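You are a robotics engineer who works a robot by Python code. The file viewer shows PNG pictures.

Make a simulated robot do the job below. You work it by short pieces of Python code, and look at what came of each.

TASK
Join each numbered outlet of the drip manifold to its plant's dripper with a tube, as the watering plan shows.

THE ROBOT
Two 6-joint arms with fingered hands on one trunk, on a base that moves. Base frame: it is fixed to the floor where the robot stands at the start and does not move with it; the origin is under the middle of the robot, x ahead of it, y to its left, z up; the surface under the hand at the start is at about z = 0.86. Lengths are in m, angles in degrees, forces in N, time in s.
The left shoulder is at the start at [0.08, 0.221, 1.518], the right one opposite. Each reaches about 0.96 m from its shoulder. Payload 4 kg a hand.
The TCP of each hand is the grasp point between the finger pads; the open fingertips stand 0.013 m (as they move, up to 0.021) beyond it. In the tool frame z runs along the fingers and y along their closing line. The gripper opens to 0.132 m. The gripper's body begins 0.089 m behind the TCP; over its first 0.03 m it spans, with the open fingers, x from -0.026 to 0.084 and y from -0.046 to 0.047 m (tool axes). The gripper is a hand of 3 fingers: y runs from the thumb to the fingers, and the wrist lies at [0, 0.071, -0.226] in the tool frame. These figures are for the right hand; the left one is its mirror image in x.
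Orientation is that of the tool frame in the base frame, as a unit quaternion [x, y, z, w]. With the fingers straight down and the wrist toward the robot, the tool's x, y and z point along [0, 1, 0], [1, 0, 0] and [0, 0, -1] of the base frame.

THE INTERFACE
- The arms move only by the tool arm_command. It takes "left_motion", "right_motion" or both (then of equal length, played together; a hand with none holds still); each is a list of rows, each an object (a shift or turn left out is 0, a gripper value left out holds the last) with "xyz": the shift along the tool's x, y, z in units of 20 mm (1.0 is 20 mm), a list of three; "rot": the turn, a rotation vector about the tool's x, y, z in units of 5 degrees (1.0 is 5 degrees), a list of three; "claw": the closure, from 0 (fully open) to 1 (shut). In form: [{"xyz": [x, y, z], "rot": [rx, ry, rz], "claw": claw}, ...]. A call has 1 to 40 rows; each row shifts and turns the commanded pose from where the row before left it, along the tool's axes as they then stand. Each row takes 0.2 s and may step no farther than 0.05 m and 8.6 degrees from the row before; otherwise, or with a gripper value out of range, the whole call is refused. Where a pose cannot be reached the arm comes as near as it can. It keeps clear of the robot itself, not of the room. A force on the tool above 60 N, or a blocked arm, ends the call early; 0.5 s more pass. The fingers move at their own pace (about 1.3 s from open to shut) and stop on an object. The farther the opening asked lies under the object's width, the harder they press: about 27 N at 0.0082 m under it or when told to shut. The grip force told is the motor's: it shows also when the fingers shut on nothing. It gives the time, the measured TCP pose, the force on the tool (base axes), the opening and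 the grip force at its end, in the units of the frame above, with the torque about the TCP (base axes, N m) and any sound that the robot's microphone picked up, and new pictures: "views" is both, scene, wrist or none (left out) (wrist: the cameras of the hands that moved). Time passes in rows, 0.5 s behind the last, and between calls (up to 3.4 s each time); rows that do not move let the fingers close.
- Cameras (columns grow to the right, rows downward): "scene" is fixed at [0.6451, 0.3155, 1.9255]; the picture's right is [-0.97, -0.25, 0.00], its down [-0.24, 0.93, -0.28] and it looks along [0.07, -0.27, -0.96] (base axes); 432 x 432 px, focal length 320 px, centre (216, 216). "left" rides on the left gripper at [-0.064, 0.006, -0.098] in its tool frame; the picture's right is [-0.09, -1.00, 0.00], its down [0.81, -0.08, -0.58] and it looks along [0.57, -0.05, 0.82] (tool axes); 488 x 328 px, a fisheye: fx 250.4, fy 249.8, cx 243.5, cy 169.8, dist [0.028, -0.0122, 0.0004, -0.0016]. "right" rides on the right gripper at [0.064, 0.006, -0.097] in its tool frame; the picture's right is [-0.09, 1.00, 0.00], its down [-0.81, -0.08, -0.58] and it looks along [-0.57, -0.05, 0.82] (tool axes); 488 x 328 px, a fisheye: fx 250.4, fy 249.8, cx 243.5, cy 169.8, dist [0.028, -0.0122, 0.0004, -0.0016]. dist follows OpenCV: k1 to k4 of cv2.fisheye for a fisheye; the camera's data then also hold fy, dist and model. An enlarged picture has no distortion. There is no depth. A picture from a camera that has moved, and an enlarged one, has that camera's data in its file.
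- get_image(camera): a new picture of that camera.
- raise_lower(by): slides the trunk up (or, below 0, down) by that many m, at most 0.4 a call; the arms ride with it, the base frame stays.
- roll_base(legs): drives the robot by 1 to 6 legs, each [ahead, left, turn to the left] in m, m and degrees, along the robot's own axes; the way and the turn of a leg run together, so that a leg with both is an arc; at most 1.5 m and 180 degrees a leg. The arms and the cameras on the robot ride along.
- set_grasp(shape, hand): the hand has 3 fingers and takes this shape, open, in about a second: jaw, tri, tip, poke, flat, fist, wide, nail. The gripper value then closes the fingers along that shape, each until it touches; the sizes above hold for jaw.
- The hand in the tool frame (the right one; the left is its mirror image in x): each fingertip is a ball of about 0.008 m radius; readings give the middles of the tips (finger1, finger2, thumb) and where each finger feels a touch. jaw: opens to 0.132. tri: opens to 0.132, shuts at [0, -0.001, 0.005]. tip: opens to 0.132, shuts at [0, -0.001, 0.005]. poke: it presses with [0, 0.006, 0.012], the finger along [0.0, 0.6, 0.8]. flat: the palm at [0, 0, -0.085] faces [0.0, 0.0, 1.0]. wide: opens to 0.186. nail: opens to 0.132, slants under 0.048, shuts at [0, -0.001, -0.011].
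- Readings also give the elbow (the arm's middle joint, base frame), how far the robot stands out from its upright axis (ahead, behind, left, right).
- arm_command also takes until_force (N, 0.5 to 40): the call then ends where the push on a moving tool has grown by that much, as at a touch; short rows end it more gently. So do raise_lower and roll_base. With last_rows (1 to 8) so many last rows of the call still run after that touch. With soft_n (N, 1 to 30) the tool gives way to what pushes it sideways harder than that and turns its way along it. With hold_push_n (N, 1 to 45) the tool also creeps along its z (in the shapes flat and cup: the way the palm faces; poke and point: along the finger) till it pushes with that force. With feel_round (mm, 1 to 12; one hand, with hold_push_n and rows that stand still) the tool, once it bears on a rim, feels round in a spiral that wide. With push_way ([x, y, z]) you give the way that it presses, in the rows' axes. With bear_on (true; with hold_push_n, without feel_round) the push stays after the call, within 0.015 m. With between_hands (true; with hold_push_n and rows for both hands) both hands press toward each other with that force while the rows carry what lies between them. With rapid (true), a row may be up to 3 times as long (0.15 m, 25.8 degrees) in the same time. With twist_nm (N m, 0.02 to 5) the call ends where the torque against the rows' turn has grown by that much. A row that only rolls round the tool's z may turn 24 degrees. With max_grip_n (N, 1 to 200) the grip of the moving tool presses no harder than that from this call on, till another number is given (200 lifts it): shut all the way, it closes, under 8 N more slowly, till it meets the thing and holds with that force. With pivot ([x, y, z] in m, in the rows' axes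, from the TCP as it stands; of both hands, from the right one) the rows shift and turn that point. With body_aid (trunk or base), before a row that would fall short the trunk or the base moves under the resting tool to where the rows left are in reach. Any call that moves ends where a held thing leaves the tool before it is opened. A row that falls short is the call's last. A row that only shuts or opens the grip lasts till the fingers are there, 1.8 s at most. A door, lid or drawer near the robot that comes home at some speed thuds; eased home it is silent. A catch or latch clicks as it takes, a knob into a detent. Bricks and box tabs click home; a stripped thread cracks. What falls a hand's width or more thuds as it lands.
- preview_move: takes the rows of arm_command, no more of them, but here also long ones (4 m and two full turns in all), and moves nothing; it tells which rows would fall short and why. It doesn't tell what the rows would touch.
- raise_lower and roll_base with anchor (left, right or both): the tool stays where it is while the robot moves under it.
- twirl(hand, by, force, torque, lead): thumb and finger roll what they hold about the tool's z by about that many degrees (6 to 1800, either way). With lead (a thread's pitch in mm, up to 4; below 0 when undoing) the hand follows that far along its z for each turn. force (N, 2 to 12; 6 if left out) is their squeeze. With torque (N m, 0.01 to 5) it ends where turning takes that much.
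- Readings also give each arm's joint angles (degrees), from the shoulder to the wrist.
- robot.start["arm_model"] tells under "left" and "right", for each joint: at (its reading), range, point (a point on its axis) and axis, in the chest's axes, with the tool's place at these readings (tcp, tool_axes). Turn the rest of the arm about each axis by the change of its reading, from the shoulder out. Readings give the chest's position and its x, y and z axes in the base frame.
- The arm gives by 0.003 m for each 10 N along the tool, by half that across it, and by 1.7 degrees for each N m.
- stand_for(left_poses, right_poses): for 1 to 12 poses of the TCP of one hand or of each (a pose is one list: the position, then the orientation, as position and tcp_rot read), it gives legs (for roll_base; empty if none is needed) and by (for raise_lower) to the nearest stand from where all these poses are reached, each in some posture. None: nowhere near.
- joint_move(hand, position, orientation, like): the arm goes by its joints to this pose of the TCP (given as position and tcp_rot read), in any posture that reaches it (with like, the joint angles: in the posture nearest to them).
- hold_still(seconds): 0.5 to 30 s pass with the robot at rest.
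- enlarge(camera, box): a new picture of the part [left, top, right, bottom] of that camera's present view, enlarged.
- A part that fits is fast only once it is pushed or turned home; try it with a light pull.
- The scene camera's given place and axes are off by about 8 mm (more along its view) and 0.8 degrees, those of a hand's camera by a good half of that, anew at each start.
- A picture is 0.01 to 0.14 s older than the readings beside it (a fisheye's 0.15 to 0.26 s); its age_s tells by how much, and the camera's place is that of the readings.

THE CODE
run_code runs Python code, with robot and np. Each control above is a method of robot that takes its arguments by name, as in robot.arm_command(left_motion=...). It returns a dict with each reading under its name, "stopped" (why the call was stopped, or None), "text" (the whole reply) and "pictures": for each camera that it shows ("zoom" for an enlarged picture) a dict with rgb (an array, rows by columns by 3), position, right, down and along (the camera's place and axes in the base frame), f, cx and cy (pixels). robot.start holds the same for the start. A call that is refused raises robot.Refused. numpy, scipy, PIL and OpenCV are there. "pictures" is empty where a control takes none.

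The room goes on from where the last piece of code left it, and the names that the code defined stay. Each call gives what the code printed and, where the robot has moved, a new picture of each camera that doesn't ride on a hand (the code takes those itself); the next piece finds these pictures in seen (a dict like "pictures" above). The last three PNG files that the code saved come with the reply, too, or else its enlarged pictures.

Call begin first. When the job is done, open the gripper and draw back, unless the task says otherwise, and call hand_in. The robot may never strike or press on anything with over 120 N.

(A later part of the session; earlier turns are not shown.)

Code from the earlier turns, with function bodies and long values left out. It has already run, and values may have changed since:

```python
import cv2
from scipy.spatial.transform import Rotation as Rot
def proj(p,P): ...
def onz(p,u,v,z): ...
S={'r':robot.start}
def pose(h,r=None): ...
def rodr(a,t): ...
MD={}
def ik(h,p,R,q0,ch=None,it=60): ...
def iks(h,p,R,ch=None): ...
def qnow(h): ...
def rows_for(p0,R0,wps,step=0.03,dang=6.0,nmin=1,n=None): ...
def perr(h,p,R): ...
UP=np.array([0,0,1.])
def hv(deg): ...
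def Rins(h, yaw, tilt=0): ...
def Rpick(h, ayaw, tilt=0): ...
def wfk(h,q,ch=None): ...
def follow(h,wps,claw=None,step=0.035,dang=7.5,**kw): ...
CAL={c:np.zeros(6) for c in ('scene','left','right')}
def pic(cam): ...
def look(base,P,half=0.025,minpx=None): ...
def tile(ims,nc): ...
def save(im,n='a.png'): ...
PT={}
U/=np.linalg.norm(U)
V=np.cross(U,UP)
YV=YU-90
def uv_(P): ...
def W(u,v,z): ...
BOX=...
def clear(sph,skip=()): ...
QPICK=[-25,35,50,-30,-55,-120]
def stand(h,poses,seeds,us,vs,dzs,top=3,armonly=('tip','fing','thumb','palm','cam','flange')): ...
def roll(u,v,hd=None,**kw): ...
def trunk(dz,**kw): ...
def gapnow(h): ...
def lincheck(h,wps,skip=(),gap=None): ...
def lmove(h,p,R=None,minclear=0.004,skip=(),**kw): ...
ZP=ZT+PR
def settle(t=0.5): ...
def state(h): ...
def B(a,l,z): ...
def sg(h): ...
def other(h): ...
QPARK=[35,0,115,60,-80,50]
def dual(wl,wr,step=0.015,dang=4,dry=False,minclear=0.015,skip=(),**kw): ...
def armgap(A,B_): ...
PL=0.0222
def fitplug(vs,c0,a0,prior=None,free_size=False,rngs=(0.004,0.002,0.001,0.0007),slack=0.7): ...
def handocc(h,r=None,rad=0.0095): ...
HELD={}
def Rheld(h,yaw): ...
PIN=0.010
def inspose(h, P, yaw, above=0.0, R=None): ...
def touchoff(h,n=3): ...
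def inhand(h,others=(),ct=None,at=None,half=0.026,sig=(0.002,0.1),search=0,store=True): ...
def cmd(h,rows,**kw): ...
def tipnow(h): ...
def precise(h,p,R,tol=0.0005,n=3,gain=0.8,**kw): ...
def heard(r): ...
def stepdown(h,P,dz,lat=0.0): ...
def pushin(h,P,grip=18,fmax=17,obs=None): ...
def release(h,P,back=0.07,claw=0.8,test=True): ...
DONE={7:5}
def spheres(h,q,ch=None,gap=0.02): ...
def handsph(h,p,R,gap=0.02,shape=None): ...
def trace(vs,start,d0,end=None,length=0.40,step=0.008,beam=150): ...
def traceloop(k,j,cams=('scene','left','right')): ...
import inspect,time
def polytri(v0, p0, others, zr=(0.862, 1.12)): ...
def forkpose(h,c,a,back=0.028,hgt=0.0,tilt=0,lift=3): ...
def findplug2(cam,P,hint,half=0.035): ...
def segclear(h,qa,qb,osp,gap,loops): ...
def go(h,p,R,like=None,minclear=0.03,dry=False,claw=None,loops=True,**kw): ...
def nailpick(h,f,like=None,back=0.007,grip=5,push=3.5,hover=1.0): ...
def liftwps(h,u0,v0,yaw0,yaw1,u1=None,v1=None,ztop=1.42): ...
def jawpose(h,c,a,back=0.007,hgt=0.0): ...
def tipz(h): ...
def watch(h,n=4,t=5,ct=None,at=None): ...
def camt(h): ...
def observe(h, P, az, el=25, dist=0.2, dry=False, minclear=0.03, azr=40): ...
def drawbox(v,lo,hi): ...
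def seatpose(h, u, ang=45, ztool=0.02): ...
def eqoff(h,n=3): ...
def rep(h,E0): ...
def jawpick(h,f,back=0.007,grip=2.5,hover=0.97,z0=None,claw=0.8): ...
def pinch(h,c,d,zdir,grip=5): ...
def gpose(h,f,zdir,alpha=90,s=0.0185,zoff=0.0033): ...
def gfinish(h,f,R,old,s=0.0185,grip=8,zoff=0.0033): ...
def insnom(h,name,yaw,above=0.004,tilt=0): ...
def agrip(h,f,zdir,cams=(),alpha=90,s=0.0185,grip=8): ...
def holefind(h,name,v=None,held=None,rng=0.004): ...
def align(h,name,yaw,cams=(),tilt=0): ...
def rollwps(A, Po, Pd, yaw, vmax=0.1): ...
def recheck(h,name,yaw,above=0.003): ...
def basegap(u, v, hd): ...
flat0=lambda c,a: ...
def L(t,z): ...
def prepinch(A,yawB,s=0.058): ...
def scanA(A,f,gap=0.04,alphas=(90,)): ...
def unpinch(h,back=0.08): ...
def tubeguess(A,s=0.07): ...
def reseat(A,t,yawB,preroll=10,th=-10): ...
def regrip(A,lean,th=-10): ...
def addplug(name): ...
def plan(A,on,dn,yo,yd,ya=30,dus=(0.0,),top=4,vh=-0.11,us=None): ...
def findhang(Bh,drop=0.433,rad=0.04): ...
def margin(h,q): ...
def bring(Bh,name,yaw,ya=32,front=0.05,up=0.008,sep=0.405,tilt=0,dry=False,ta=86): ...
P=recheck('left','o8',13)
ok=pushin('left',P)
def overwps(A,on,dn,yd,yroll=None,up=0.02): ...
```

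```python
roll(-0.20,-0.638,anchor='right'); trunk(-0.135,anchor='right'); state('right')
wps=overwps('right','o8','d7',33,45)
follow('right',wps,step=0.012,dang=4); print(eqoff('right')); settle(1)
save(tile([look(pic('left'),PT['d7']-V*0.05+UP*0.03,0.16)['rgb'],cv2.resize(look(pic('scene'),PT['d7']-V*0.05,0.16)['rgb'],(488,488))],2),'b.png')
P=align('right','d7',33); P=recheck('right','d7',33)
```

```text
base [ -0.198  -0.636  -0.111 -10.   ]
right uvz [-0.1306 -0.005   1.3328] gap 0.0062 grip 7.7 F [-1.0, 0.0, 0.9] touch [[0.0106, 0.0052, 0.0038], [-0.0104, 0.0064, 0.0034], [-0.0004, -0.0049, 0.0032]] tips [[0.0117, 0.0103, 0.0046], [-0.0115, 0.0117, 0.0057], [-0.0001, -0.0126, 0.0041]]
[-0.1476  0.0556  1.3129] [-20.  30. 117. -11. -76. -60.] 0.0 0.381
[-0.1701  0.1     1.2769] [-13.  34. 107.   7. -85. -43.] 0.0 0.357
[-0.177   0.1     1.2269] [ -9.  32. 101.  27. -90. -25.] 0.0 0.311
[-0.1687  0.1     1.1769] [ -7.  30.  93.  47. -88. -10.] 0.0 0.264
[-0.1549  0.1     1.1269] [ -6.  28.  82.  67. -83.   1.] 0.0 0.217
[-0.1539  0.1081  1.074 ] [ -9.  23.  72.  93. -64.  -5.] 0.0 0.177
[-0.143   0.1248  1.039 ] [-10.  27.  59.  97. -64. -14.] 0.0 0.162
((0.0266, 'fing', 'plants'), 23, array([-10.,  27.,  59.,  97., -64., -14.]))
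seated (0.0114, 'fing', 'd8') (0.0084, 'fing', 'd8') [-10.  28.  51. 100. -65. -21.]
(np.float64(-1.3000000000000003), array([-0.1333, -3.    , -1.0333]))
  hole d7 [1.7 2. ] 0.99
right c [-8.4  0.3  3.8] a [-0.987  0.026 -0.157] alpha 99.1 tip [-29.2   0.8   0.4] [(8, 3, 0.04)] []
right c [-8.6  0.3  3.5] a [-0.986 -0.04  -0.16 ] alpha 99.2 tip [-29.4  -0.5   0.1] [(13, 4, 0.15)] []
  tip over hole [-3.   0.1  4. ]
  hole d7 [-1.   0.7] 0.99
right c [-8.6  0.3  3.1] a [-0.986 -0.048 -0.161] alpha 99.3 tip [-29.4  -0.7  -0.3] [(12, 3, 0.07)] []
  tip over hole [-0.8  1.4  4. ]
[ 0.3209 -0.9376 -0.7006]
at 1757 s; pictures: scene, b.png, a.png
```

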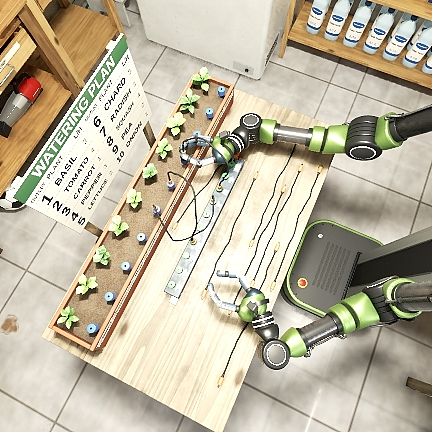

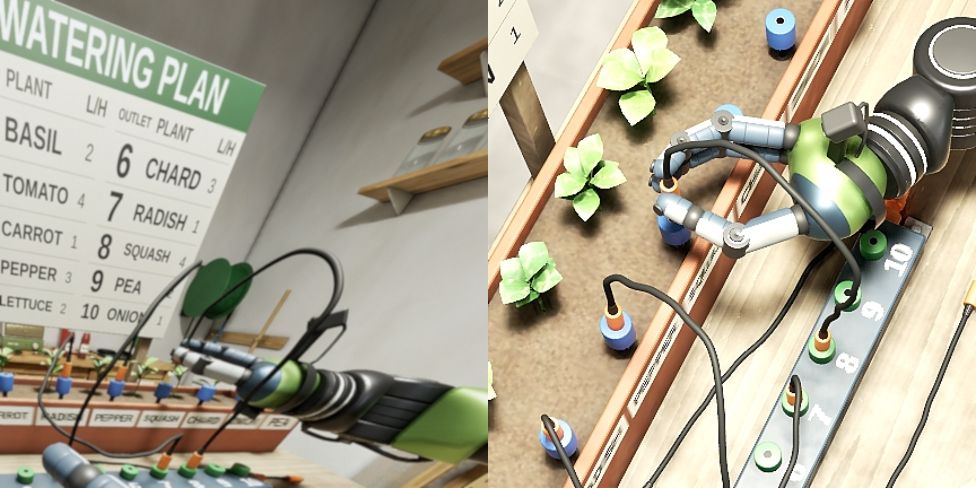

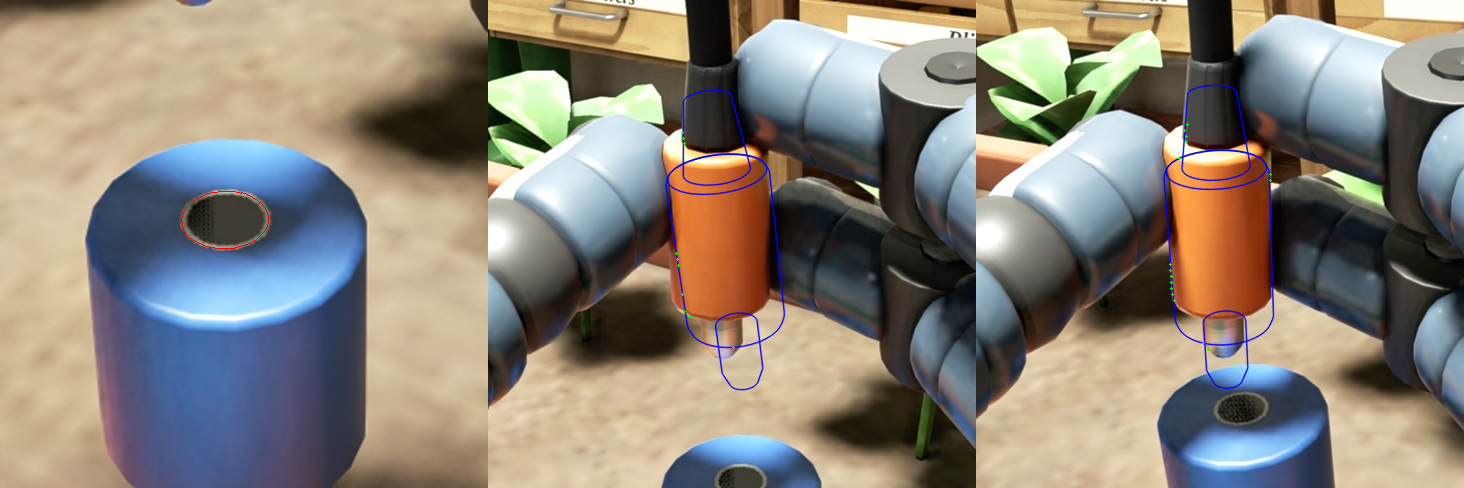

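```python
r=robot.get_image(camera='right'); print(r.keys()); print(r['text'][:600])
def rel(pc,h):
    p,R=pose(h); return np.round(R.T@(np.array(pc['position'])-p)*1000,1),np.round(R.T@np.array(pc['along']),4),np.round(R.T@np.array(pc['right']),4)
for i in range(3):
    print('pic',rel(robot.get_image(camera='right')['pictures']['right'],'right'),S['r']['right_position'])
    print('zoom',rel(robot.enlarge(camera='right',box=[200,120,280,200])['pictures']['zoom'],'right')[0])
    settle(0.5)
```

```text
dict_keys(['stopped', 'text', 'taken', 'pictures'])
taken
pic (array([ 63.5,   5.8, -96.5]), array([-0.5707, -0.0538,  0.8194]), array([-0.0927,  0.9957,  0.0008])) [0.8778, -0.1068, 1.0222]
zoom [ 63.5   5.8 -96.5]
pic (array([ 63.5,   5.8, -96.5]), array([-0.5708, -0.0539,  0.8193]), array([-0.0928,  0.9957,  0.0009])) [0.8778, -0.1067, 1.0222]
zoom [ 63.5   5.8 -96.5]
pic (array([ 63.6,   5.7, -96.6]), array([-0.5708, -0.0539,  0.8193]), array([-0.0927,  0.9957,  0.0008])) [0.8778, -0.1067, 1.0222]
zoom [ 63.6   5.7 -96.6]
at 1758 s; pictures: scene, 2768_zoom.png, 2771_zoom.png, 2774_zoom.png
```

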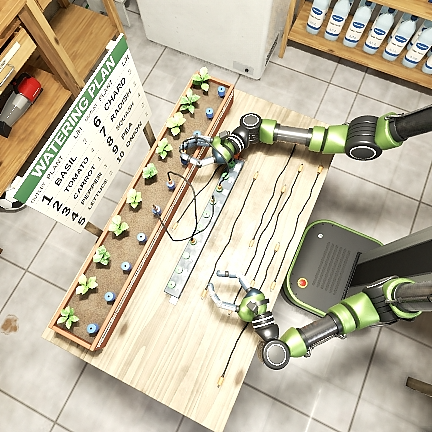

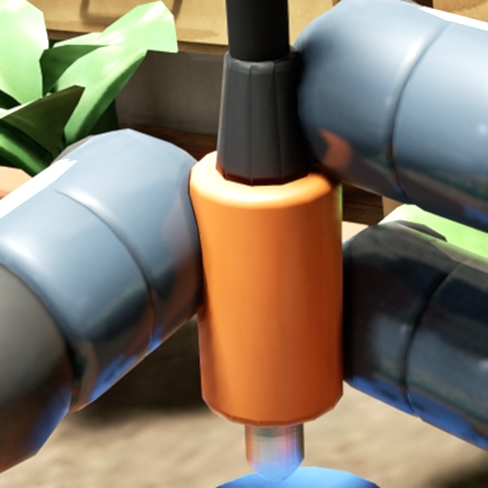

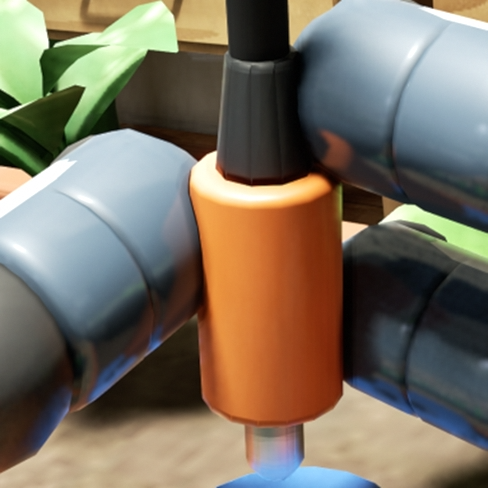

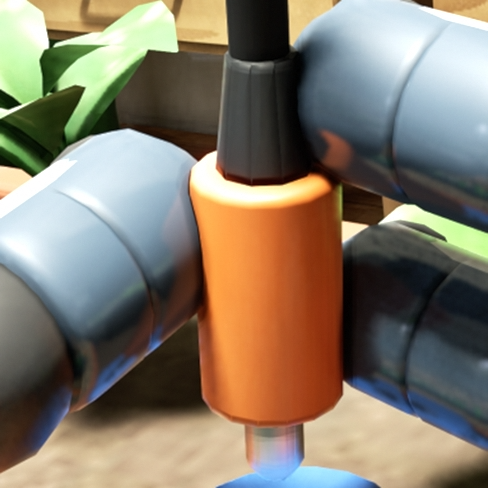

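```python
MOUNT={}
for h in ('left','right'):
    settle(0.5); pc=robot.get_image(camera=h)['pictures'][h]; p,R=pose(h)
    MOUNT[h]=(R.T@(np.array(pc['position'])-p),R.T@Rot.from_matrix(np.stack([pc['right'],pc['down'],pc['along']],1)).as_matrix()); print(h,MOUNT[h][0])
def corr(p,cam,c=None):
    c=CAL[cam] if c is None else c
    R=Rot.from_matrix(np.stack([p['right'],p['down'],p['along']],1)).as_matrix(); pos=np.asarray(p['position'],float); q=dict(p); q['desync']=0
    if cam in MOUNT:
        ph,Rh=pose(cam); pos2=ph+Rh@MOUNT[cam][0]; dR=Rh@MOUNT[cam][1]; 
        # the picture's own axes relative to the camera (an enlarged picture may look another way)
        if 'dist' in p and p.get('model')=='fisheye': S['camR',cam]=R; Rc=R
        else: Rc=S.get(('camR',cam),R)
        q['desync']=float(np.linalg.norm(pos2-pos)); q['dang']=float(np.degrees(np.linalg.norm(Rot.from_matrix(Rc.T@R).as_rotvec())))
    q['position']=pos+R@c[:3]; R2=R@Rot.from_rotvec(c[3:]).as_matrix()
    q['right'],q['down'],q['along']=R2.T; q['cam']=cam; q['raw']={k:v for k,v in p.items() if k!='rgb'}
    return q
b=pic('right'); z=look(b,pose('right')[0],0.026); print(b['desync'],z['desync'],z['dang'],z['f'],z['cx'],z['cy'])
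g=inhand('right',[],search=2); save(g['ims'][0])
```

```text
left [-0.0656  0.0057 -0.0985]
right [ 0.0635  0.0057 -0.0965]
0.0 0.0 0.0 986.3 248.1 279.1
right c [-5.8  0.2  2.7] a [-0.99  -0.065  0.126] alpha 82.7 tip [-26.7  -1.2   5.3] [(27, 3, 0.13)] []
at 1760 s; pictures: scene, a.png
```

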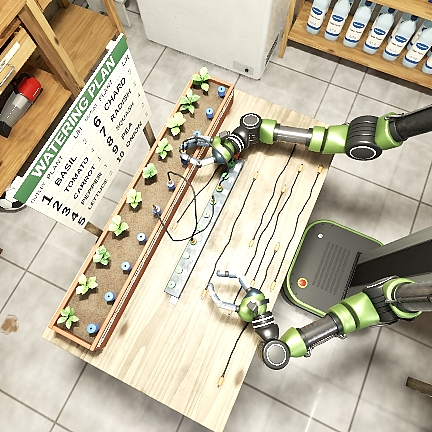

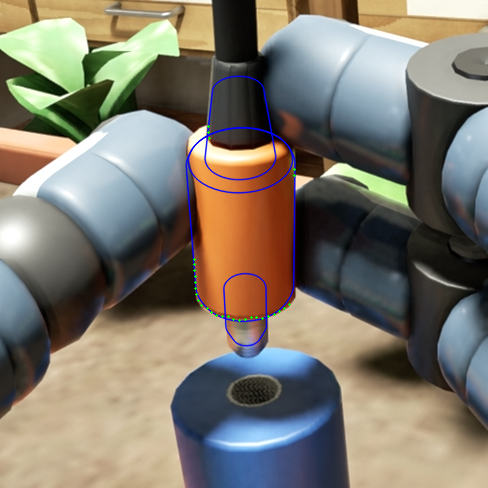

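```python
def inhand2(h,starts=None,others=(),store=True,half=0.026,alpha0=None):
    settle(0.5); p,R=pose(h); s=sg(h); ct0,at0=HELD[h]; c=p+R@np.array([-s*0.007,0.0005,0.005])
    vs=[look(pic(k),c,half) for k in (h,)+tuple(others)]; vs=[v for v in vs if v is not None]
    for v in vs: v['occ']=handocc(h,rad=0.009)
    T=touchoff(h,2); best=None; al0=np.degrees(np.arctan2(-s*at0[0],at0[2])) if alpha0 is None else alpha0
    zc=float((T[0][0,2]+T[0][1,2])/4+T[0][2,2]/2) if T is not None else ct0[2]
    for dx in (-0.003,-0.0015,0,0.0015,0.003):
        for da in (0,-4,4):
            al=np.radians(al0+da); at=np.array([-s*np.sin(al),-0.045,np.cos(al)]); at/=np.linalg.norm(at); ct=np.array([-s*(0.007+dx),0.0007,zc+0.001]); c=p+R@ct; a=R@at
            f=fitplug(vs,c,a,prior=lambda cc,aa: np.r_[(cc-c)/0.002,(aa-a)/0.08],rngs=(0.0015,0.001,0.0007)); sc=sum(r[0]+0.7*r[1]-30*(r[2] or 0) for r in f['rms'])
            if best is None or sc>best[0]: best=(sc,f)
    f=best[1]; f['ct']=R.T@(f['c']-p); f['at']=R.T@f['a']; tip=(f['ct']+f['at']*(PL/2+PIN))*1000
    print(h,'c',np.round(f['ct']*1000,1),'a',np.round(f['at'],3),'alpha %.1f'%np.degrees(np.arctan2(-s*f['at'][0],f['at'][2])),'tip',np.round(tip,1),f['rms'],'zc',round(zc*1000,1))
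    im=f['ims'][0]
    for t in S['r'][h+'_fingertips']: cv2.circle(im,tuple(np.round(proj(vs[0],p+R@np.array(t))*im.shape[0]/vs[0]['rgb'].shape[0]).astype(int).tolist()),4,(255,0,0),-1)
    if store: HELD[h]=(f['ct'],f['at'])
    return f
t0=time.time(); g=inhand2('right',alpha0=97); print(time.time()-t0); save(g['ims'][0])
```

```text
right c [-5.5  0.4  3.5] a [-0.982 -0.064 -0.177] alpha 100.2 tip [-26.3  -1.   -0.2] [(29, 10, 0.05)] zc 3.0
12.815905570983887
at 1761 s; pictures: scene, a.png
```

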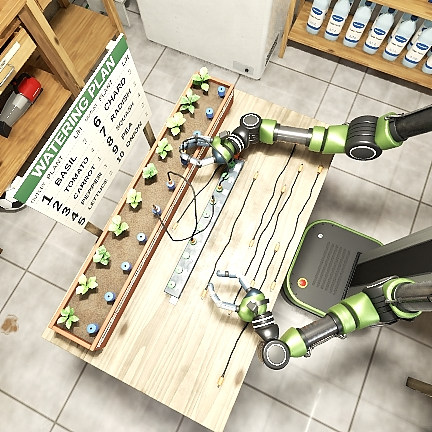

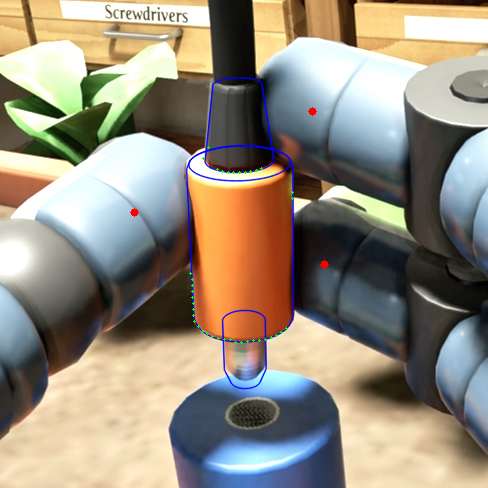

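```python
def goodfit(h,**kw):
    old=HELD[h]; g=inhand(h,[],**kw)
    if g['rms'][0][0]<22 or g['rms'][0][1]<8: HELD[h]=old; g=inhand2(h)
    return g
def lineup(h,name,yaw,tilt=0,above=0.003,n=3):
    ims=[]
    for k in range(n):
        g=goodfit(h,sig=(0.001,0.04)); hf=holefind(h,name,held=h,rng=0.005)
        if hf is None or hf['sc']<0.6:
            save(tile([g['ims'][0]]+([hf['im']] if hf else []),2)); raise Exception('hole not seen')
        P=PT[name]+hf['off']; e=(tipnow(h)-P)*1000; a=pose(h)[1]@HELD[h][1]; lean=np.degrees(np.arccos(-a[2])); print('  tip over hole',np.round(e,1),'lean %.1f'%lean)
        if np.hypot(*e[:2])<0.9 and 1<e[2]<5.5 and lean<tilt+2.5: break
        R=Rheld(h,yaw)
        if tilt: R=rodr(np.cross(UP,hv(YV+yaw)),np.radians(tilt))@R
        precise(h,*inspose(h,P,yaw,above,R),step=0.006,tol=0.0006,n=2)
    save(tile([g['ims'][0],hf['im']],2)); return P
P=lineup('right','d7',33)
ok=pushin('right',P,obs='left')
```

```text
right c [-5.5  0.4  3.5] a [-0.982 -0.065 -0.176] alpha 100.2 tip [-26.2  -1.   -0.2] [(27, 13, 0.06)] []
  hole d7 [ 0.1 -0. ] 0.99
  tip over hole [-1.2 -0.2  5.4] lean 5.6
right c [-5.8  0.9  3.7] a [-0.983 -0.074 -0.167] alpha 99.6 tip [-26.6  -0.7   0.1] [(25, 20, 0.05)] []
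  hole d7 [-0.  -0.7] 0.97
  tip over hole [-0.9 -1.   3.4] lean 0.9
right c [-5.4 -0.3  3.9] a [-0.983 -0.068 -0.168] alpha 99.7 tip [-26.2  -1.7   0.3] [(27, 21, 0.05)] []
  hole d7 [0.2 1. ] 0.97
  tip over hole [-0.   0.4  3.8] lean 0.6
   [0.7 0.1 1.6] [-0.43  0.04 -0.3 ] 8.3
   [ 0.1 -0.1  0. ] [ 0.03 -0.12  0.08] 8.0
   [-1.4  0.3 -2. ] [-0.1   0.26 -0.08] 7.7
   [ 0.3 -0.3 -2.4] [-0.12  0.39 -0.07] 8.0
   [-0.2  0.9 -4.3] [0.6  0.36 1.89] 8.3
   [ 0.6 -2.  -4.3] [ 0.03 -0.07  4.05] 8.1
   [ 1.1 -2.  -4.6] [0.2  1.78 4.87] 17.9
   [ 0.   0.1 -5.6] [-0.25  0.85  7.45] 17.9
   [ 0.4  0.1 -5.8] [-0.24  1.13  8.41] 18.1
   [ 0.4  0.8 -6.7] [-0.34  1.33  9.52] 18.0
   [ 3.1  0.6 -7.9] [-0.54  1.34 11.11] 18.3
   [ 3.2  0.6 -8.1] [-0.18  1.67 13.29] 17.8
   [ 1.4  1.  -9.3] [ 0.82  1.27 16.04] 17.9
   [ 1.3  1.  -9.4] [ 1.12  2.18 16.27] 17.9
heard: snap
   [  1.4   2.2 -11.8] [ 1.63  2.37 14.3 ] 17.8
SNAP
right uvz [-0.14    0.1266  1.0048] gap 0.0057 grip 17.8 F [1.63, 2.37, 14.3] touch [[0.0097, 0.0056, 0.0034], [-0.0129, 0.0067, 0.0027], [0.0002, -0.005, 0.0018]] tips [[0.012, 0.0106, 0.0049], [-0.0115, 0.0111, 0.0061], [-0.0012, -0.0103, 0.0033]]
at 1787 s; pictures: scene, a.png, b.png
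```

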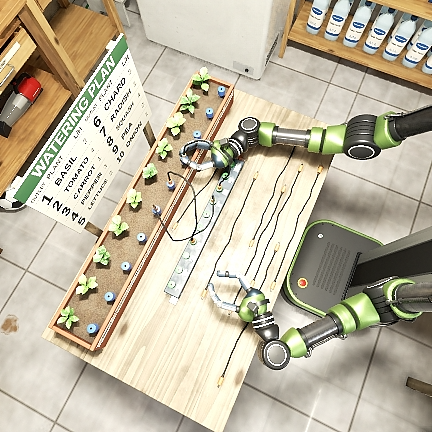

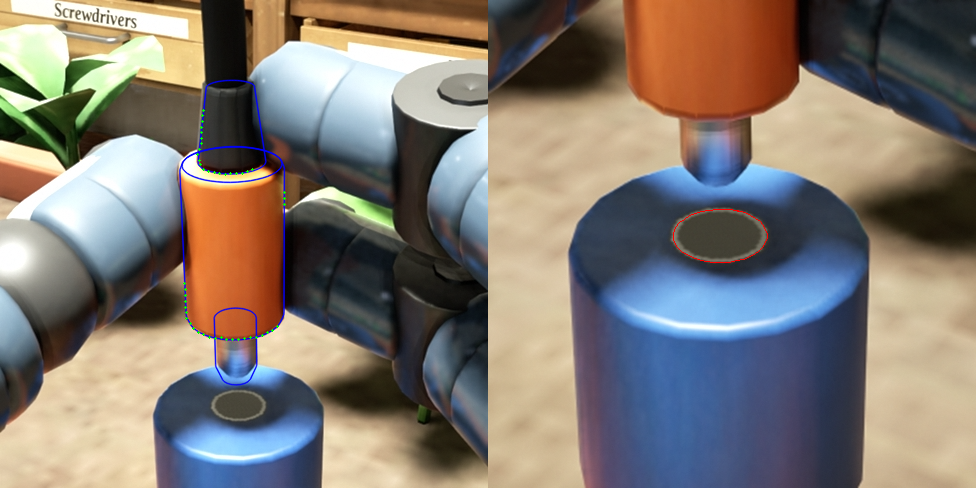

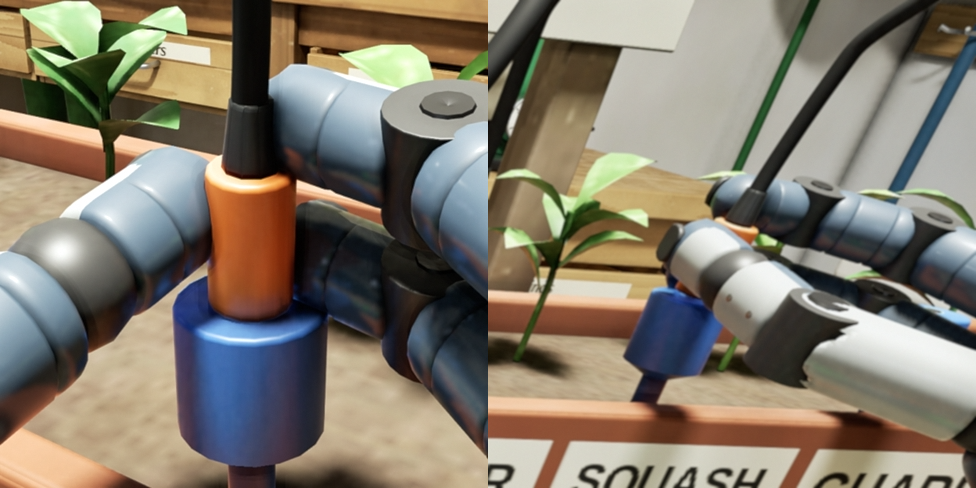

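```python
release('right',P,back=0.05,claw=0.82); DONE[8]=7; addplug('d7')
p,R=pose('right'); lmove('right',p-U*0.10-V*0.04+UP*0.015,R,step=0.012); lmove('right',W(-0.36,-0.08,1.05),Rins('right',YV+15,0))
C=W(-0.1,0.05,1.0); pl,pr,ps=pic('left'),pic('right'),pic('scene')
save(tile([cv2.resize(look(p_,C,0.17)['rgb'],(488,488)) for p_ in (pl,pr,ps)],3))
```

```text
[  1.9   1.9 -10.9] [ 2.04  2.24 11.1 ] 18.0
   [  1.9   1.9 -10.7] [2.22 2.22 7.85] 17.6
   [  1.7   1.9 -10.6] [3.32 2.53 4.07] 18.2
   [  1.7   1.9 -10.5] [3.14 2.69 2.6 ] 18.2
   [  1.1   0.7 -11.8] [ 4.12  2.92 -0.13] 18.0
   [  0.7   0.3 -11.5] [ 4.38  3.43 -3.74] 17.7
pull -3.74 moved 0.3
right uvz [-0.1685  0.0856  0.9992] gap 0.0249 grip 0.1 F [0.6, 0.0, -0.1] touch None tips [[0.0118, 0.0198, 0.0042], [-0.0116, 0.0205, 0.0052], [-0.0006, -0.0206, 0.0049]]
at 1803 s; pictures: scene, a.png
```

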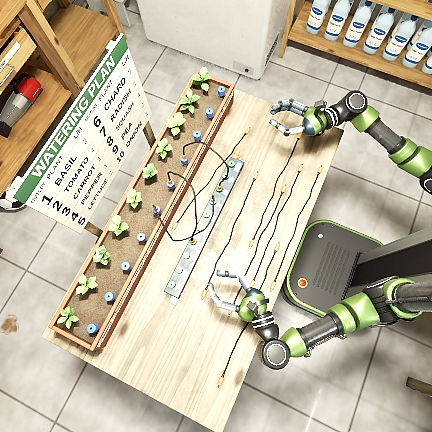

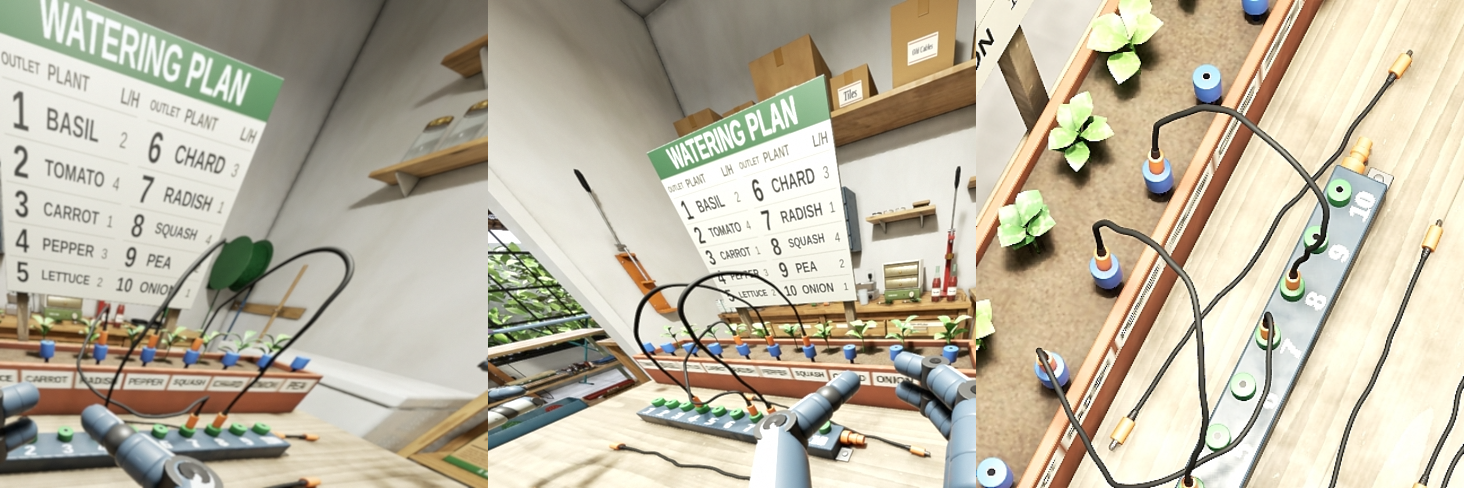

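```python
ps=pic('scene')
for n,(x,y) in dict(freezer1=(260,79),freezer2=(147,39),freezer3=(275,50),shelf=(281,58),shelf2=(430,95)).items(): print(n,uv_(onz(ps,x,y,0.03)))
LOOPS=[([-0.20,-0.06,0.9],[0.12,0.14,1.19])]
f=findplug2('scene',W(-0.383,0.009,ZP),-U); fT0=f
pp,Rp=jawpose('left',f['c'],f['a']); ph=pp.copy(); ph[2]=0.98
print(stand('left',[(pp,Rp),(ph,Rp)],[QPICK]*2,[-0.198,-0.25,-0.15],[-0.636],[-0.135,-0.1],top=6))
plan('left','o5','d3',10,-30,dus=(0.0,-0.08),vh=-0.10)
for yo in (0,10,20):
    p,R=insnom('right','o5',yo,-0.01); print(yo,clear(handsph('right',p,R,0.012),('manifold',)),clear(handsph('right',p,R,0.026),('manifold',)))
```

```text
freezer1 [-1.2876  0.2354  0.03  ]
freezer2 [-1.2699  1.1263  0.03  ]
freezer3 [-1.5606  0.2341  0.03  ]
shelf [-1.5131  0.1688  0.03  ]
shelf2 [-1.6413 -0.8644  0.03  ]
plug [-0.3849  0.0075  0.8655] -99.3 [(78, 0, 0.29)]
[(21.3, -0.198, -0.636, -0.135, [array([ -38.,   44.,   45.,  -22.,  -55., -144.]), array([ -38.,   45.,   62.,  -19.,  -71., -151.])]), (np.float64(19.5), -0.198, -0.636, -0.1, [array([ -38.,   47.,   34.,  -25.,  -47., -140.]), array([ -38.,   44.,   57.,  -20.,  -66., -149.])]), (17.6, -0.25, -0.636, -0.1, [array([ -34.,   38.,   51.,  -20.,  -53., -148.]), array([ -34.,   38.,   68.,  -17.,  -70., -154.])]), (16.1, -0.25, -0.636, -0.135, [array([ -34.,   37.,   58.,  -18.,  -59., -151.]), array([ -34.,   39.,   72.,  -16.,  -74., -156.])]), (np.float64(5.9), -0.15, -0.636, -0.135, [array([ -41.,   58.,   17.,  -29.,  -44., -132.]), array([ -41.,   52.,   49.,  -22.,  -67., -145.])])]
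0.0 (23.7, 0.225, -0.69, -0.12, [[13, 6, 75, 95, -63, -10, 0.019], [-44, 39, 97, -61, -68, -55, 0.219], [19, -8, 101, 89, -74, 3, 0.081], [-53, 43, 112, -64, -82, -70, 0.243], [-3, 35, 47, 94, -67, -9, 0.104]])
0.0 (23.7, 0.275, -0.66, -0.12, [[21, 3, 78, 93, -71, -9, 0.019], [-50, 41, 93, -66, -71, -51, 0.223], [29, -9, 102, 90, -84, 3, 0.081], [-59, 45, 106, -70, -83, -66, 0.25], [-9, 29, 56, 93, -61, -5, 0.103]])
0.0 (23.7, 0.275, -0.69, -0.12, [[19, 8, 72, 94, -70, -10, 0.019], [-48, 43, 88, -65, -69, -50, 0.238], [27, -5, 98, 90, -82, 3, 0.081], [-56, 47, 103, -68, -81, -65, 0.262], [-8, 36, 44, 95, -62, -11, 0.104]])
0.0 (22.2, 0.175, -0.69, -0.12, [[6, 4, 77, 96, -56, -11, 0.019], [-40, 35, 105, -56, -68, -60, 0.203], [10, -10, 102, 89, -65, 3, 0.081], [-49, 40, 119, -59, -83, -75, 0.228], [2, 35, 47, 93, -72, -9, 0.104]])
-0.08 (24.1, 0.225, -0.66, -0.06, [[14, 4, 66, 99, -65, -22, 0.019], [-47, 31, 100, -64, -68, -49, 0.244], [33, -5, 88, 90, -88, -7, 0.081], [-61, 41, 101, -73, -81, -56, 0.291], [-4, 32, 40, 97, -68, -19, 0.105]])
-0.08 (23.8, 0.125, -0.69, -0.12, [[-2, 4, 77, 98, -49, -12, 0.019], [-35, 32, 111, -50, -68, -65, 0.191], [15, -9, 102, 89, -70, 3, 0.081], [-51, 42, 115, -62, -82, -72, 0.237], [6, 36, 45, 92, -77, -9, 0.104]])
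-0.08 (23.8, 0.175, -0.66, -0.06, [[6, 3, 68, 103, -58, -23, 0.019], [-42, 27, 107, -60, -66, -54, 0.231], [26, -9, 92, 91, -81, -8, 0.081], [-58, 36, 110, -70, -81, -62, 0.272], [2, 32, 41, 96, -72, -18, 0.105]])
-0.08 (23.7, 0.175, -0.69, -0.12, [[6, 4, 77, 96, -56, -11, 0.019], [-40, 35, 105, -56, -68, -60, 0.203], [24, -6, 99, 89, -79, 3, 0.081], [-55, 45, 106, -66, -81, -67, 0.254], [2, 35, 47, 93, -72, -9, 0.104]])
0 (0.0127, 'thumb', 'po4') (0.0092, 'thumb', 'po4')
10 (0.0176, 'palm', 'table') (0.0154, 'tip', 'po4')
20 (0.0176, 'palm', 'table') (0.0167, 'tip', 'po4')
at 1803 s; pictures: 2879_zoom.png
```

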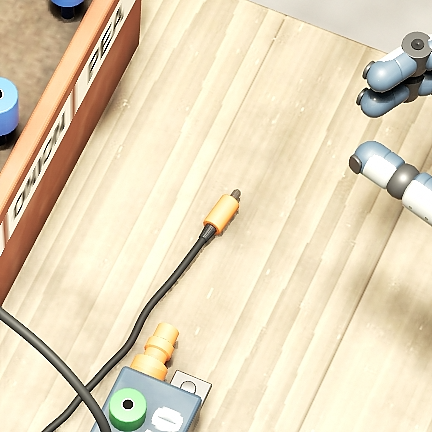

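```python
go('right',B(0.50,-0.45,1.10),Rins('right',YV-10,5),like=QPARK,claw=0.0)
g=jawpick('left',fT0)
def lift(h,c,yaw0,u1,v1,ya=32,ztop=1.44,vmid=None,check=(1,3,5)):
    s=sg(h); u0,v0,_=uv_(c); vm=v0 if vmid is None else vmid; wps=[]
    for z,t,k,kv in ((0.93,10,0,0),(1.0,25,0.05,0),(1.1,45,0.2,0),(1.2,62,0.4,0.1),(1.31,76,0.7,0.35),(ztop,86,1.0,1.0)):
        vv=v0+(vm-v0)*min(1,(z-0.87)/0.13); wps.append((W(u0+(u1-u0)*k,vv+(v1-vv)*kv,z),Rpick(h,YV+yaw0+(s*ya-yaw0)*k,t)))
    print(lincheck(h,wps)); tx=robot.preview_move(**{h+'_motion':rows_for(*pose(h),wps,0.04,8)})['text']
    if 'fall short' in tx: raise Exception(tx)
    i0=0
    for i in check:
        follow(h,wps[i0:i+1],step=0.012,dang=3); i0=i+1; o,d=eqoff(h); print(i,o,d); assert o<3.4
lift('left',fT0['c'],-99,-0.37,-0.05,vmid=0.03)
settle(2); lmove('right',W(-0.50,-0.12,1.04),Rins('right',YV+10,0)); settle(1.5)
f=findhang('right')
```

```text
right [ 14 -15 117  86 -70  13] -> [ 54  -7 121  84 -86  29] clear (0.0852, 'tip', 'loop0') range [-0.65 -0.13  1.06] [-0.39 -0.08  1.1 ]
Traceback (most recent call last):
  File "code204", line 2, in <module>
    g=jawpick('left',fT0)
  File "code155", line 8, in jawpick
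    ph=pp.copy(); ph[2]=hover-ZT+z0; go(h,ph,Rp,like=QPICK)
                                     ~~^^^^^^^^^^^^^^^^^^^^
  File "code127", line 31, in go
    else: raise Exception('no path %s %s'%(c,ends))
          ^^^^^^^^^^^^^^^^^^^^^^^^^^^^^^^^^^^^^^^^^
Exception: no path (-0.012, 'thumb', 'table') (0.057, 'thumb', 'd10')
at 1807 s; pictures: scene
```

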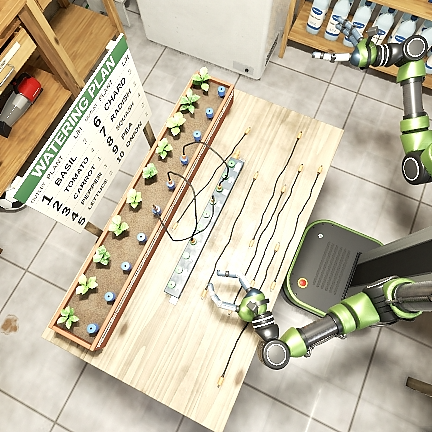

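```python
def go(h,p,R,like=None,minclear=0.03,dry=False,claw=None,loops=True,**kw):
    p=np.asarray(p,float); q0=qnow(h); q1,e=ik(h,p,R,q0 if like is None else like)
    if e>1e-3:
        sols=iks(h,p,R)
        if not sols: raise Exception('no ik')
        q1=min(sols,key=lambda s:np.abs(s-np.array(q0 if like is None else like)).sum())
    o=other(h); osp=spheres(o,qnow(o),gap=gapnow(o)); gap=max(gapnow(h),0.132*(1-claw) if claw is not None else 0); keys=[]
    if loops:
        for i,b in enumerate(LOOPS): BOX['loop%d'%i]=b; keys.append('loop%d'%i)
    try:
        def cq(q):
            sp=spheres(h,q,gap=gap); g=armgap(sp,osp); return min(clear(sp),(g[0]-0.01,)+g[1:])
        ends=min(cq(q0),cq(q1)); need=min(minclear,ends[0]-0.002); rng=MD[h]['rng'].copy(); lo=np.minimum(np.minimum(q0,q1),np.maximum(rng[:,0]+6,[-70,-13,20,-120,-110,-165])); hi=np.maximum(np.maximum(q0,q1),np.minimum(rng[:,1]-6,[70,60,132,120,-18,120]))
        def free(qa,qb):
            n=max(2,int(np.ceil((np.abs(qb-qa)*[1.5,1.5,1.3,0.8,0.8,0.5]).max()/4))); idx=list(range(1,n+1)); idx.sort(key=lambda i:-(i&-i))
            return all(cq(qa+(qb-qa)*i/n)[0]>=need for i in idx)
        wq=np.array([1.5,1.5,1.2,0.6,0.6,0.3]); dist=lambda a,b: np.linalg.norm((a-b)*wq,axis=-1)
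        path=[q0,q1]
        if not free(q0,q1):
            rs=np.random.RandomState(1); T=[([q0],[-1]),([q1],[-1])]; path=None
            for it in range(1500):
                a,b=T[it%2],T[1-it%2]; qr=np.clip(q0+(q1-q0)*rs.uniform()+rs.randn(6)*np.array([15,20,25,25,20,25]),lo,hi)
                i=int(dist(np.array(a[0]),qr).argmin()); d=dist(a[0][i],qr); qn=a[0][i]+(qr-a[0][i])*min(1,40/d)
                if not free(a[0][i],qn): continue
                a[0].append(qn); a[1].append(i); j=int(dist(np.array(b[0]),qn).argmin())
                if free(b[0][j],qn):
                    def tr(t,k):
                        o_=[]
                        while k>=0: o_.append(t[0][k]); k=t[1][k]
                        return o_
                    path=tr(a,len(a[0])-1)[::-1]+tr(b,j); path=path if it%2==0 else path[::-1]; break
            if path is None: raise Exception('no path %s'%(ends,))
            for it in range(60):
                if len(path)<3: break
                i,j=sorted(rs.choice(len(path)-1,2,replace=False)); qa=path[i]+(path[i+1]-path[i])*rs.uniform()*(rs.rand()<0.6); qb=path[j+1]+(path[j]-path[j+1])*rs.uniform()*(rs.rand()<0.6)
                if free(qa,qb):
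                    new=path[:i+1]+[qa,qb]+path[j+1:]; path=[new[0]]+[b for a,b in zip(new[:-1],new[1:]) if np.abs(a-b).max()>1e-6]
    finally:
        for k in keys: del BOX[k]
    qs=[]
    for qa,qb in zip(path[:-1],path[1:]):
        n=max(1,int(np.ceil(np.abs(qb-qa).max()/4))); qs+=[qa+(qb-qa)*i/n for i in range(1,n+1)]
    pa,Ra=pose(h); pm,Rm,_=wfk(h,q0); dp0=pa-pm; dr0=Rot.from_matrix(Ra@Rm.T).as_rotvec(); wps=[]
    for i,q in enumerate(qs):
        t=(i+1)/len(qs); pp,RR,_=wfk(h,q); wps.append((pp+dp0*(1-t),Rot.from_rotvec(dr0*(1-t)).as_matrix()@RR))
    wps[-1]=(p,R); Wp=np.array([uv_(w[0]) for w in wps])
    print(h,np.round(q0).astype(int),'->',np.round(q1).astype(int),len(path)-2,'vias, clear>=',round(need,3),'range',Wp.min(0).round(2),Wp.max(0).round(2))
    if dry: return wps
    if ends[0]<0.004 and not str(ends[2]).startswith('loop'): raise Exception('too close %s'%(ends,))
    if claw is not None: kw['max_grip_n']=200
    # in pieces, so that a shortfall stops the rest
    for i in range(0,len(wps),20):
        r=follow(h,wps[i:i+20],claw=claw if i==0 else None,**kw)
        if r['stopped'] or perr(h,*wps[min(i+19,len(wps)-1)])[0]>0.02: raise Exception('fell short')
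    return r
def lift(h,c,yaw0,u1,v1,ya=32,ztop=1.44,vmid=None,check=(1,3,5)):
    s=sg(h); u0,v0,_=uv_(c); vm=v0 if vmid is None else vmid; wps=[]
    for z,t,k,kv in ((0.93,10,0,0),(1.0,25,0.05,0),(1.1,45,0.2,0),(1.2,62,0.4,0.1),(1.31,76,0.7,0.35),(ztop,86,1.0,1.0)):
        vv=v0+(vm-v0)*min(1,(z-0.87)/0.13); wps.append((W(u0+(u1-u0)*k,vv+(v1-vv)*kv,z),Rpick(h,YV+yaw0+(s*ya-yaw0)*k,t)))
    print(lincheck(h,wps)); tx=robot.preview_move(**{h+'_motion':rows_for(*pose(h),wps,0.04,8)})['text']
    if 'fall short' in tx: raise Exception(tx)
    i0=0
    for i in check:
        follow(h,wps[i0:i+1],step=0.012,dang=3); i0=i+1; o,d=eqoff(h); print(i,o,d); assert o<3.4
t0=time.time(); g=jawpick('left',fT0); print(time.time()-t0)
```

```text
left [ 48  -8 104  91 -98   6] -> [ -38   45   59  -19  -69 -150] 6 vias, clear>= 0.03 range [-0.43 -0.11  0.97] [0.2  0.1  1.32]
plug [-0.3844  0.0066  0.8656] -99.3 [(78, 30, 0.07)]
tips [11.  10.9 12.3] [-0.08, 0.21, 1.8]
offset 2.75 [3.4333 0.8333 3.3667]
left c [ 6.3 -0.2  8.6] a [ 0.997 -0.072 -0.035] alpha 92.0 tip [27.3 -1.7  7.9] [(37, 18, 0.06)] []
32.180121183395386
at 1834 s; pictures: scene, a.png
```

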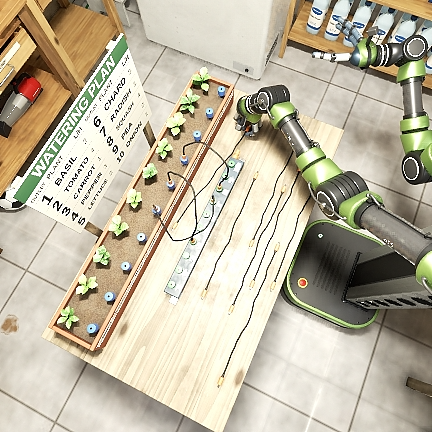

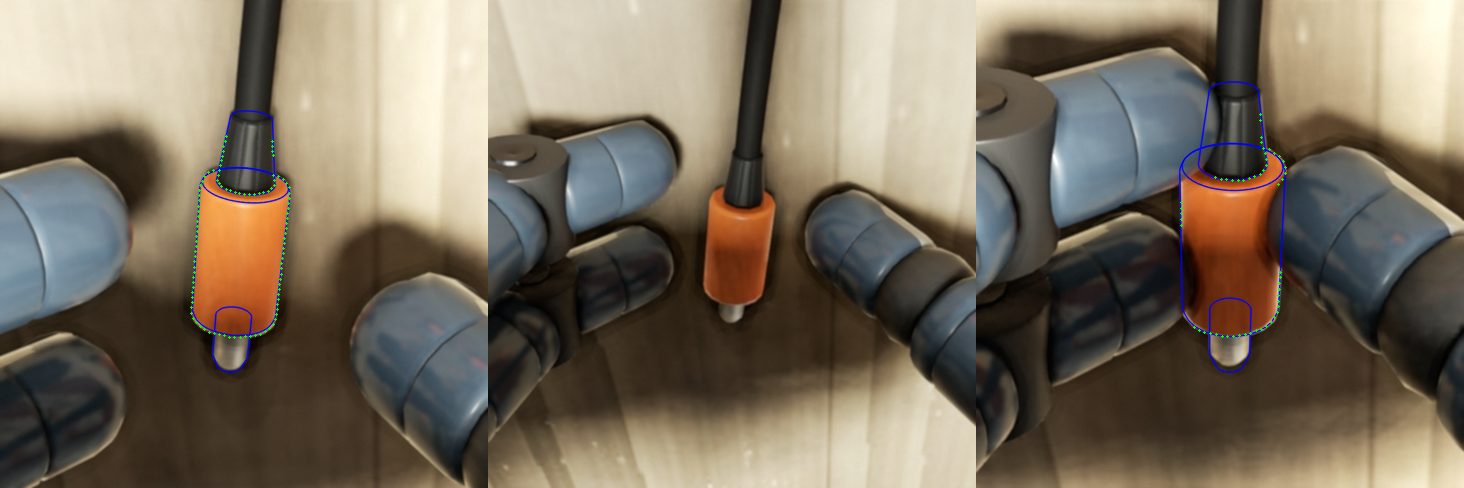

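```python
lift('left',fT0['c'],-99,-0.37,-0.05,vmid=0.03)
settle(1); lmove('right',W(-0.52,-0.11,1.04),Rins('right',YV+10,0)); settle(1.5)
f=findhang('right')
```

```text
((0.0275, 'tip', 'table'), 24, array([-50.,  44., 117., -58., -83., -76.]))
1 3.116666666666667 [4.2333 1.9667 3.1333]
3 3.1333333333333333 [5.5667 2.0333 2.4667]
5 3.141666666666667 [5.5    0.8667 3.1   ]
hang [-0.3895 -0.0371  1.0085] axis [ 0.002 -0.005 -1.   ] [(58, 34, 0.11), (72, 13, 0.27)] [ 0.3 -0.9] 53 315
at 1855 s; pictures: scene, b.png
```

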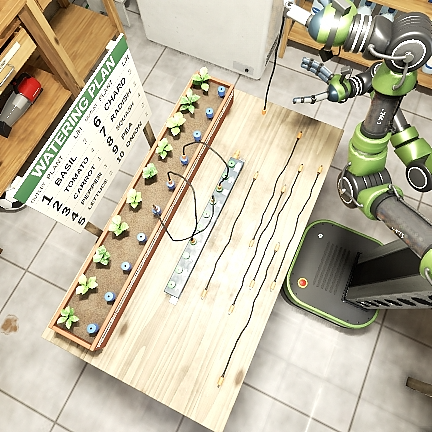

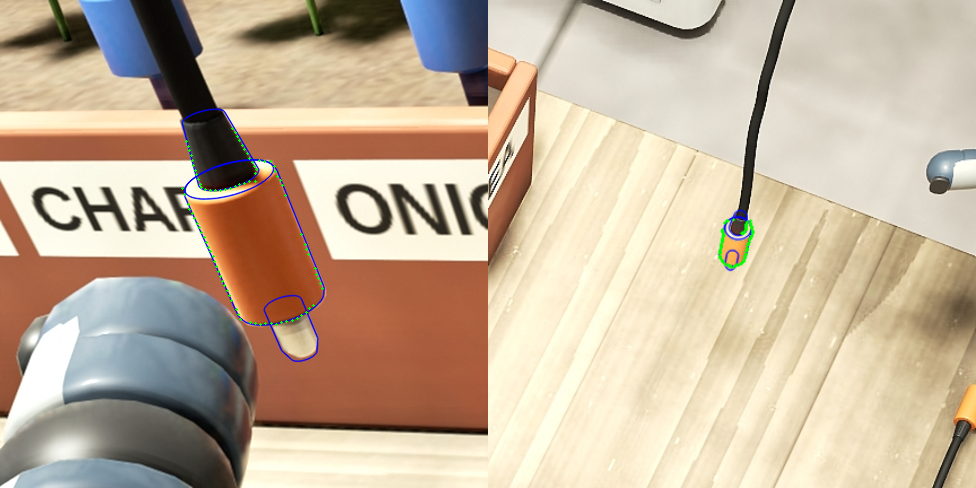

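```python
g=agrip('right',f,hv(YV+10),alpha=88.5)
print(eqoff('left')); state('left'); g=goodfit('left'); save(g['ims'][0],'b.png')
```

```text
fit [-0.3883 -0.0357  1.008 ] [-0.002 -0.004 -1.   ] [58] []
  fit [-0.3892 -0.0374  1.0082] [-0.005 -0.019 -1.   ] [48, 59] [-0.2 -0.5]
  left to go (tool mm) [ 0.7  1.9 -1.4]
  fit [-0.39   -0.038   1.0078] [-0.008 -0.022 -1.   ] [52, 57] [-0.7 -1.1]
  left to go (tool mm) [-1.6  0.2 -1. ]
  fit [-0.391  -0.0383  1.0074] [-0.007 -0.018 -1.   ] [46, 57] [-1.6 -1.6]
  left to go (tool mm) [-1.   1.  -0.5]
  touch z-offsets [-1.  -1.4  0.6] mean -0.3
right uvz [-0.3908 -0.0435  1.016 ] gap 0.0063 grip 7.7 F [0.16, -0.4, 0.03] touch [[0.0112, 0.0032, 0.0041], [-0.0111, 0.0062, 0.0047], [-0.0011, -0.0057, 0.0033]] tips [[0.0127, 0.0103, 0.0051], [-0.0117, 0.0112, 0.0059], [-0.0004, -0.0132, 0.0039]]
right c [-7.8  0.8  4.5] a [-0.996 -0.077  0.053] alpha 87.0 tip [-28.8  -0.9   5.6] [(25, 21, 0.1)] []
(np.float64(3.0), array([5.4667, 1.    , 2.7667]))
left uvz [-0.3712 -0.05    1.439 ] gap 0.0054 grip 2.4 F [-0.05, 0.04, 0.16] touch [[-0.0093, 0.0049, 0.0101], [0.0112, 0.005, 0.0068], [0.0029, -0.0056, 0.0069]] tips [[-0.0123, 0.0097, 0.0045], [0.0122, 0.0123, 0.0062], [-0.0004, -0.0122, 0.0043]]
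left c [ 7.6 -0.1  9. ] a [ 0.975 -0.158 -0.154] alpha 99.0 tip [28.2 -3.5  5.8] [(32, 19, 0.08)] []
at 1880 s; pictures: scene, a.png, b.png
```

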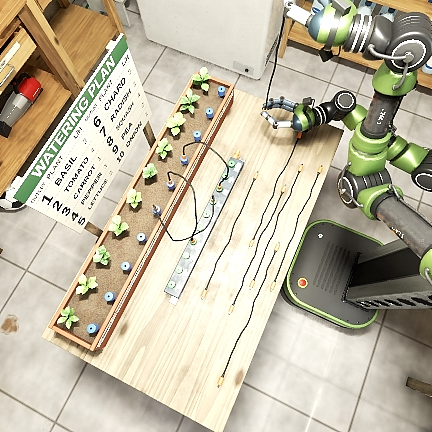

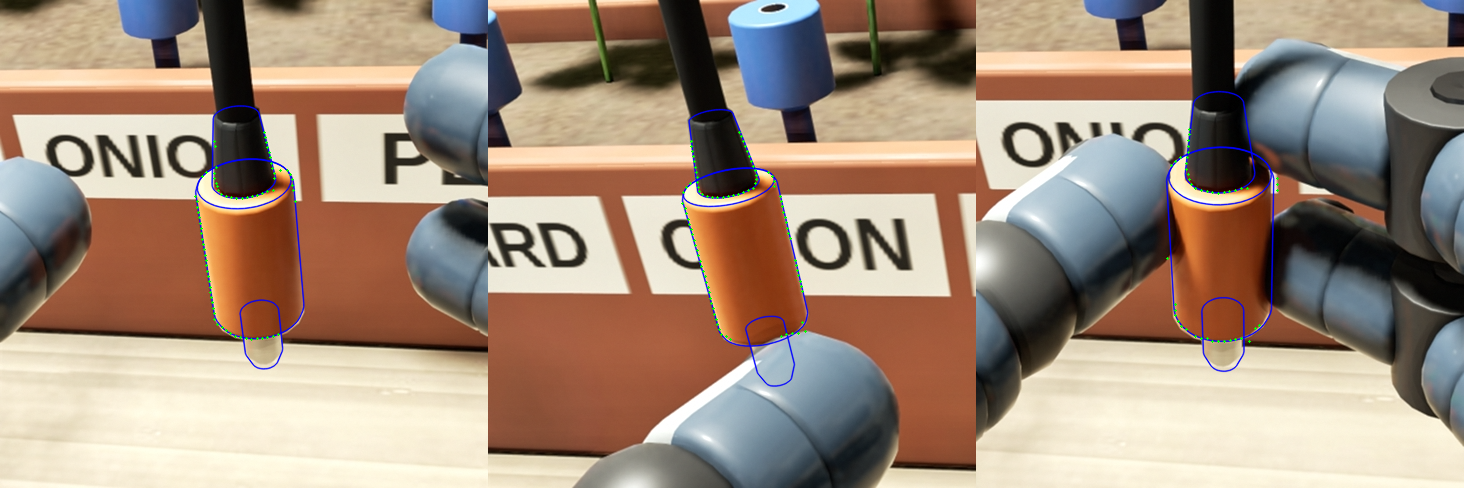

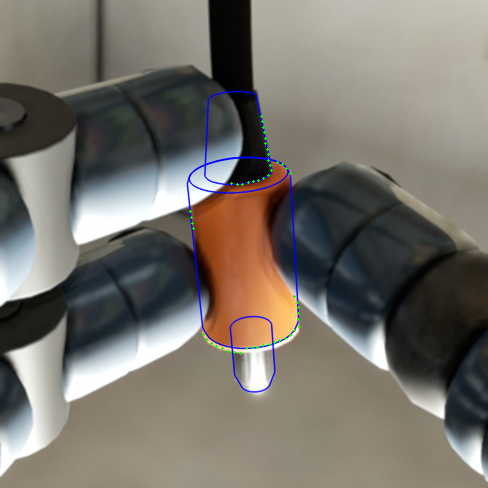

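```python
lmove('left',pose('right')[0]+UP*0.41,Rpick('left',YV-32,90),step=0.006,dang=2)
roll(-0.20,-0.74); roll(0.20,-0.74); roll(0.20,-0.68); print(eqoff('left')); state('right')
bring('right','o5',5,ya=32,ta=92); settle(1); print(eqoff('left'))
P=lineup('right','o5',5)
```

```text
base [ -0.198  -0.741  -0.133 -10.   ]
base [  0.206  -0.736  -0.132 -10.4  ]
base [ 0.199 -0.683 -0.132 -9.9  ]
(None, None)
right uvz [ 0.0023 -0.0884  1.0154] gap 0.0063 grip 8.1 F [0.16, -0.43, -0.72] touch [[0.0106, 0.0042, 0.0041], [-0.0114, 0.0057, 0.0049], [-0.0015, -0.0062, 0.0033]] tips [[0.0127, 0.0103, 0.0051], [-0.0117, 0.0112, 0.0059], [-0.0004, -0.0132, 0.0039]]
clear (0.0127, 'thumb', 'po4', 'right') hands (0.162, 'elbow', 'fore') margin 21 rows 17 [-42.  34. 104. -59. -63. -54.] [  6.   1.  87.  85. -51.  -0.]
(None, None)
right c [-6.2 -1.   6.2] a [-0.995 -0.087  0.049] alpha 87.2 tip [-27.2  -2.8   7.2] [(31, 21, 0.07)] []
  hole o5 [ 0.5 -0.4] 0.94
  tip over hole [0.  2.4 9.1] lean 0.5
right c [-6.4 -0.7  6.5] a [-0.995 -0.088  0.036] alpha 87.9 tip [-27.4  -2.6   7.3] [(32, 21, 0.06)] []
  hole o5 [ 2.2 -0.7] 0.93
  tip over hole [-1.7 -1.3  3.7] lean 0.5
right c [-7. -0.  6.] a [-0.996 -0.086  0.03 ] alpha 88.3 tip [-28.1  -1.8   6.6] [(34, 22, 0.06)] []
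  hole o5 [ 1.8 -0.7] 0.86
  tip over hole [ 0.3 -0.9  2.6] lean 0.4
at 1907 s; pictures: scene, a.png
```

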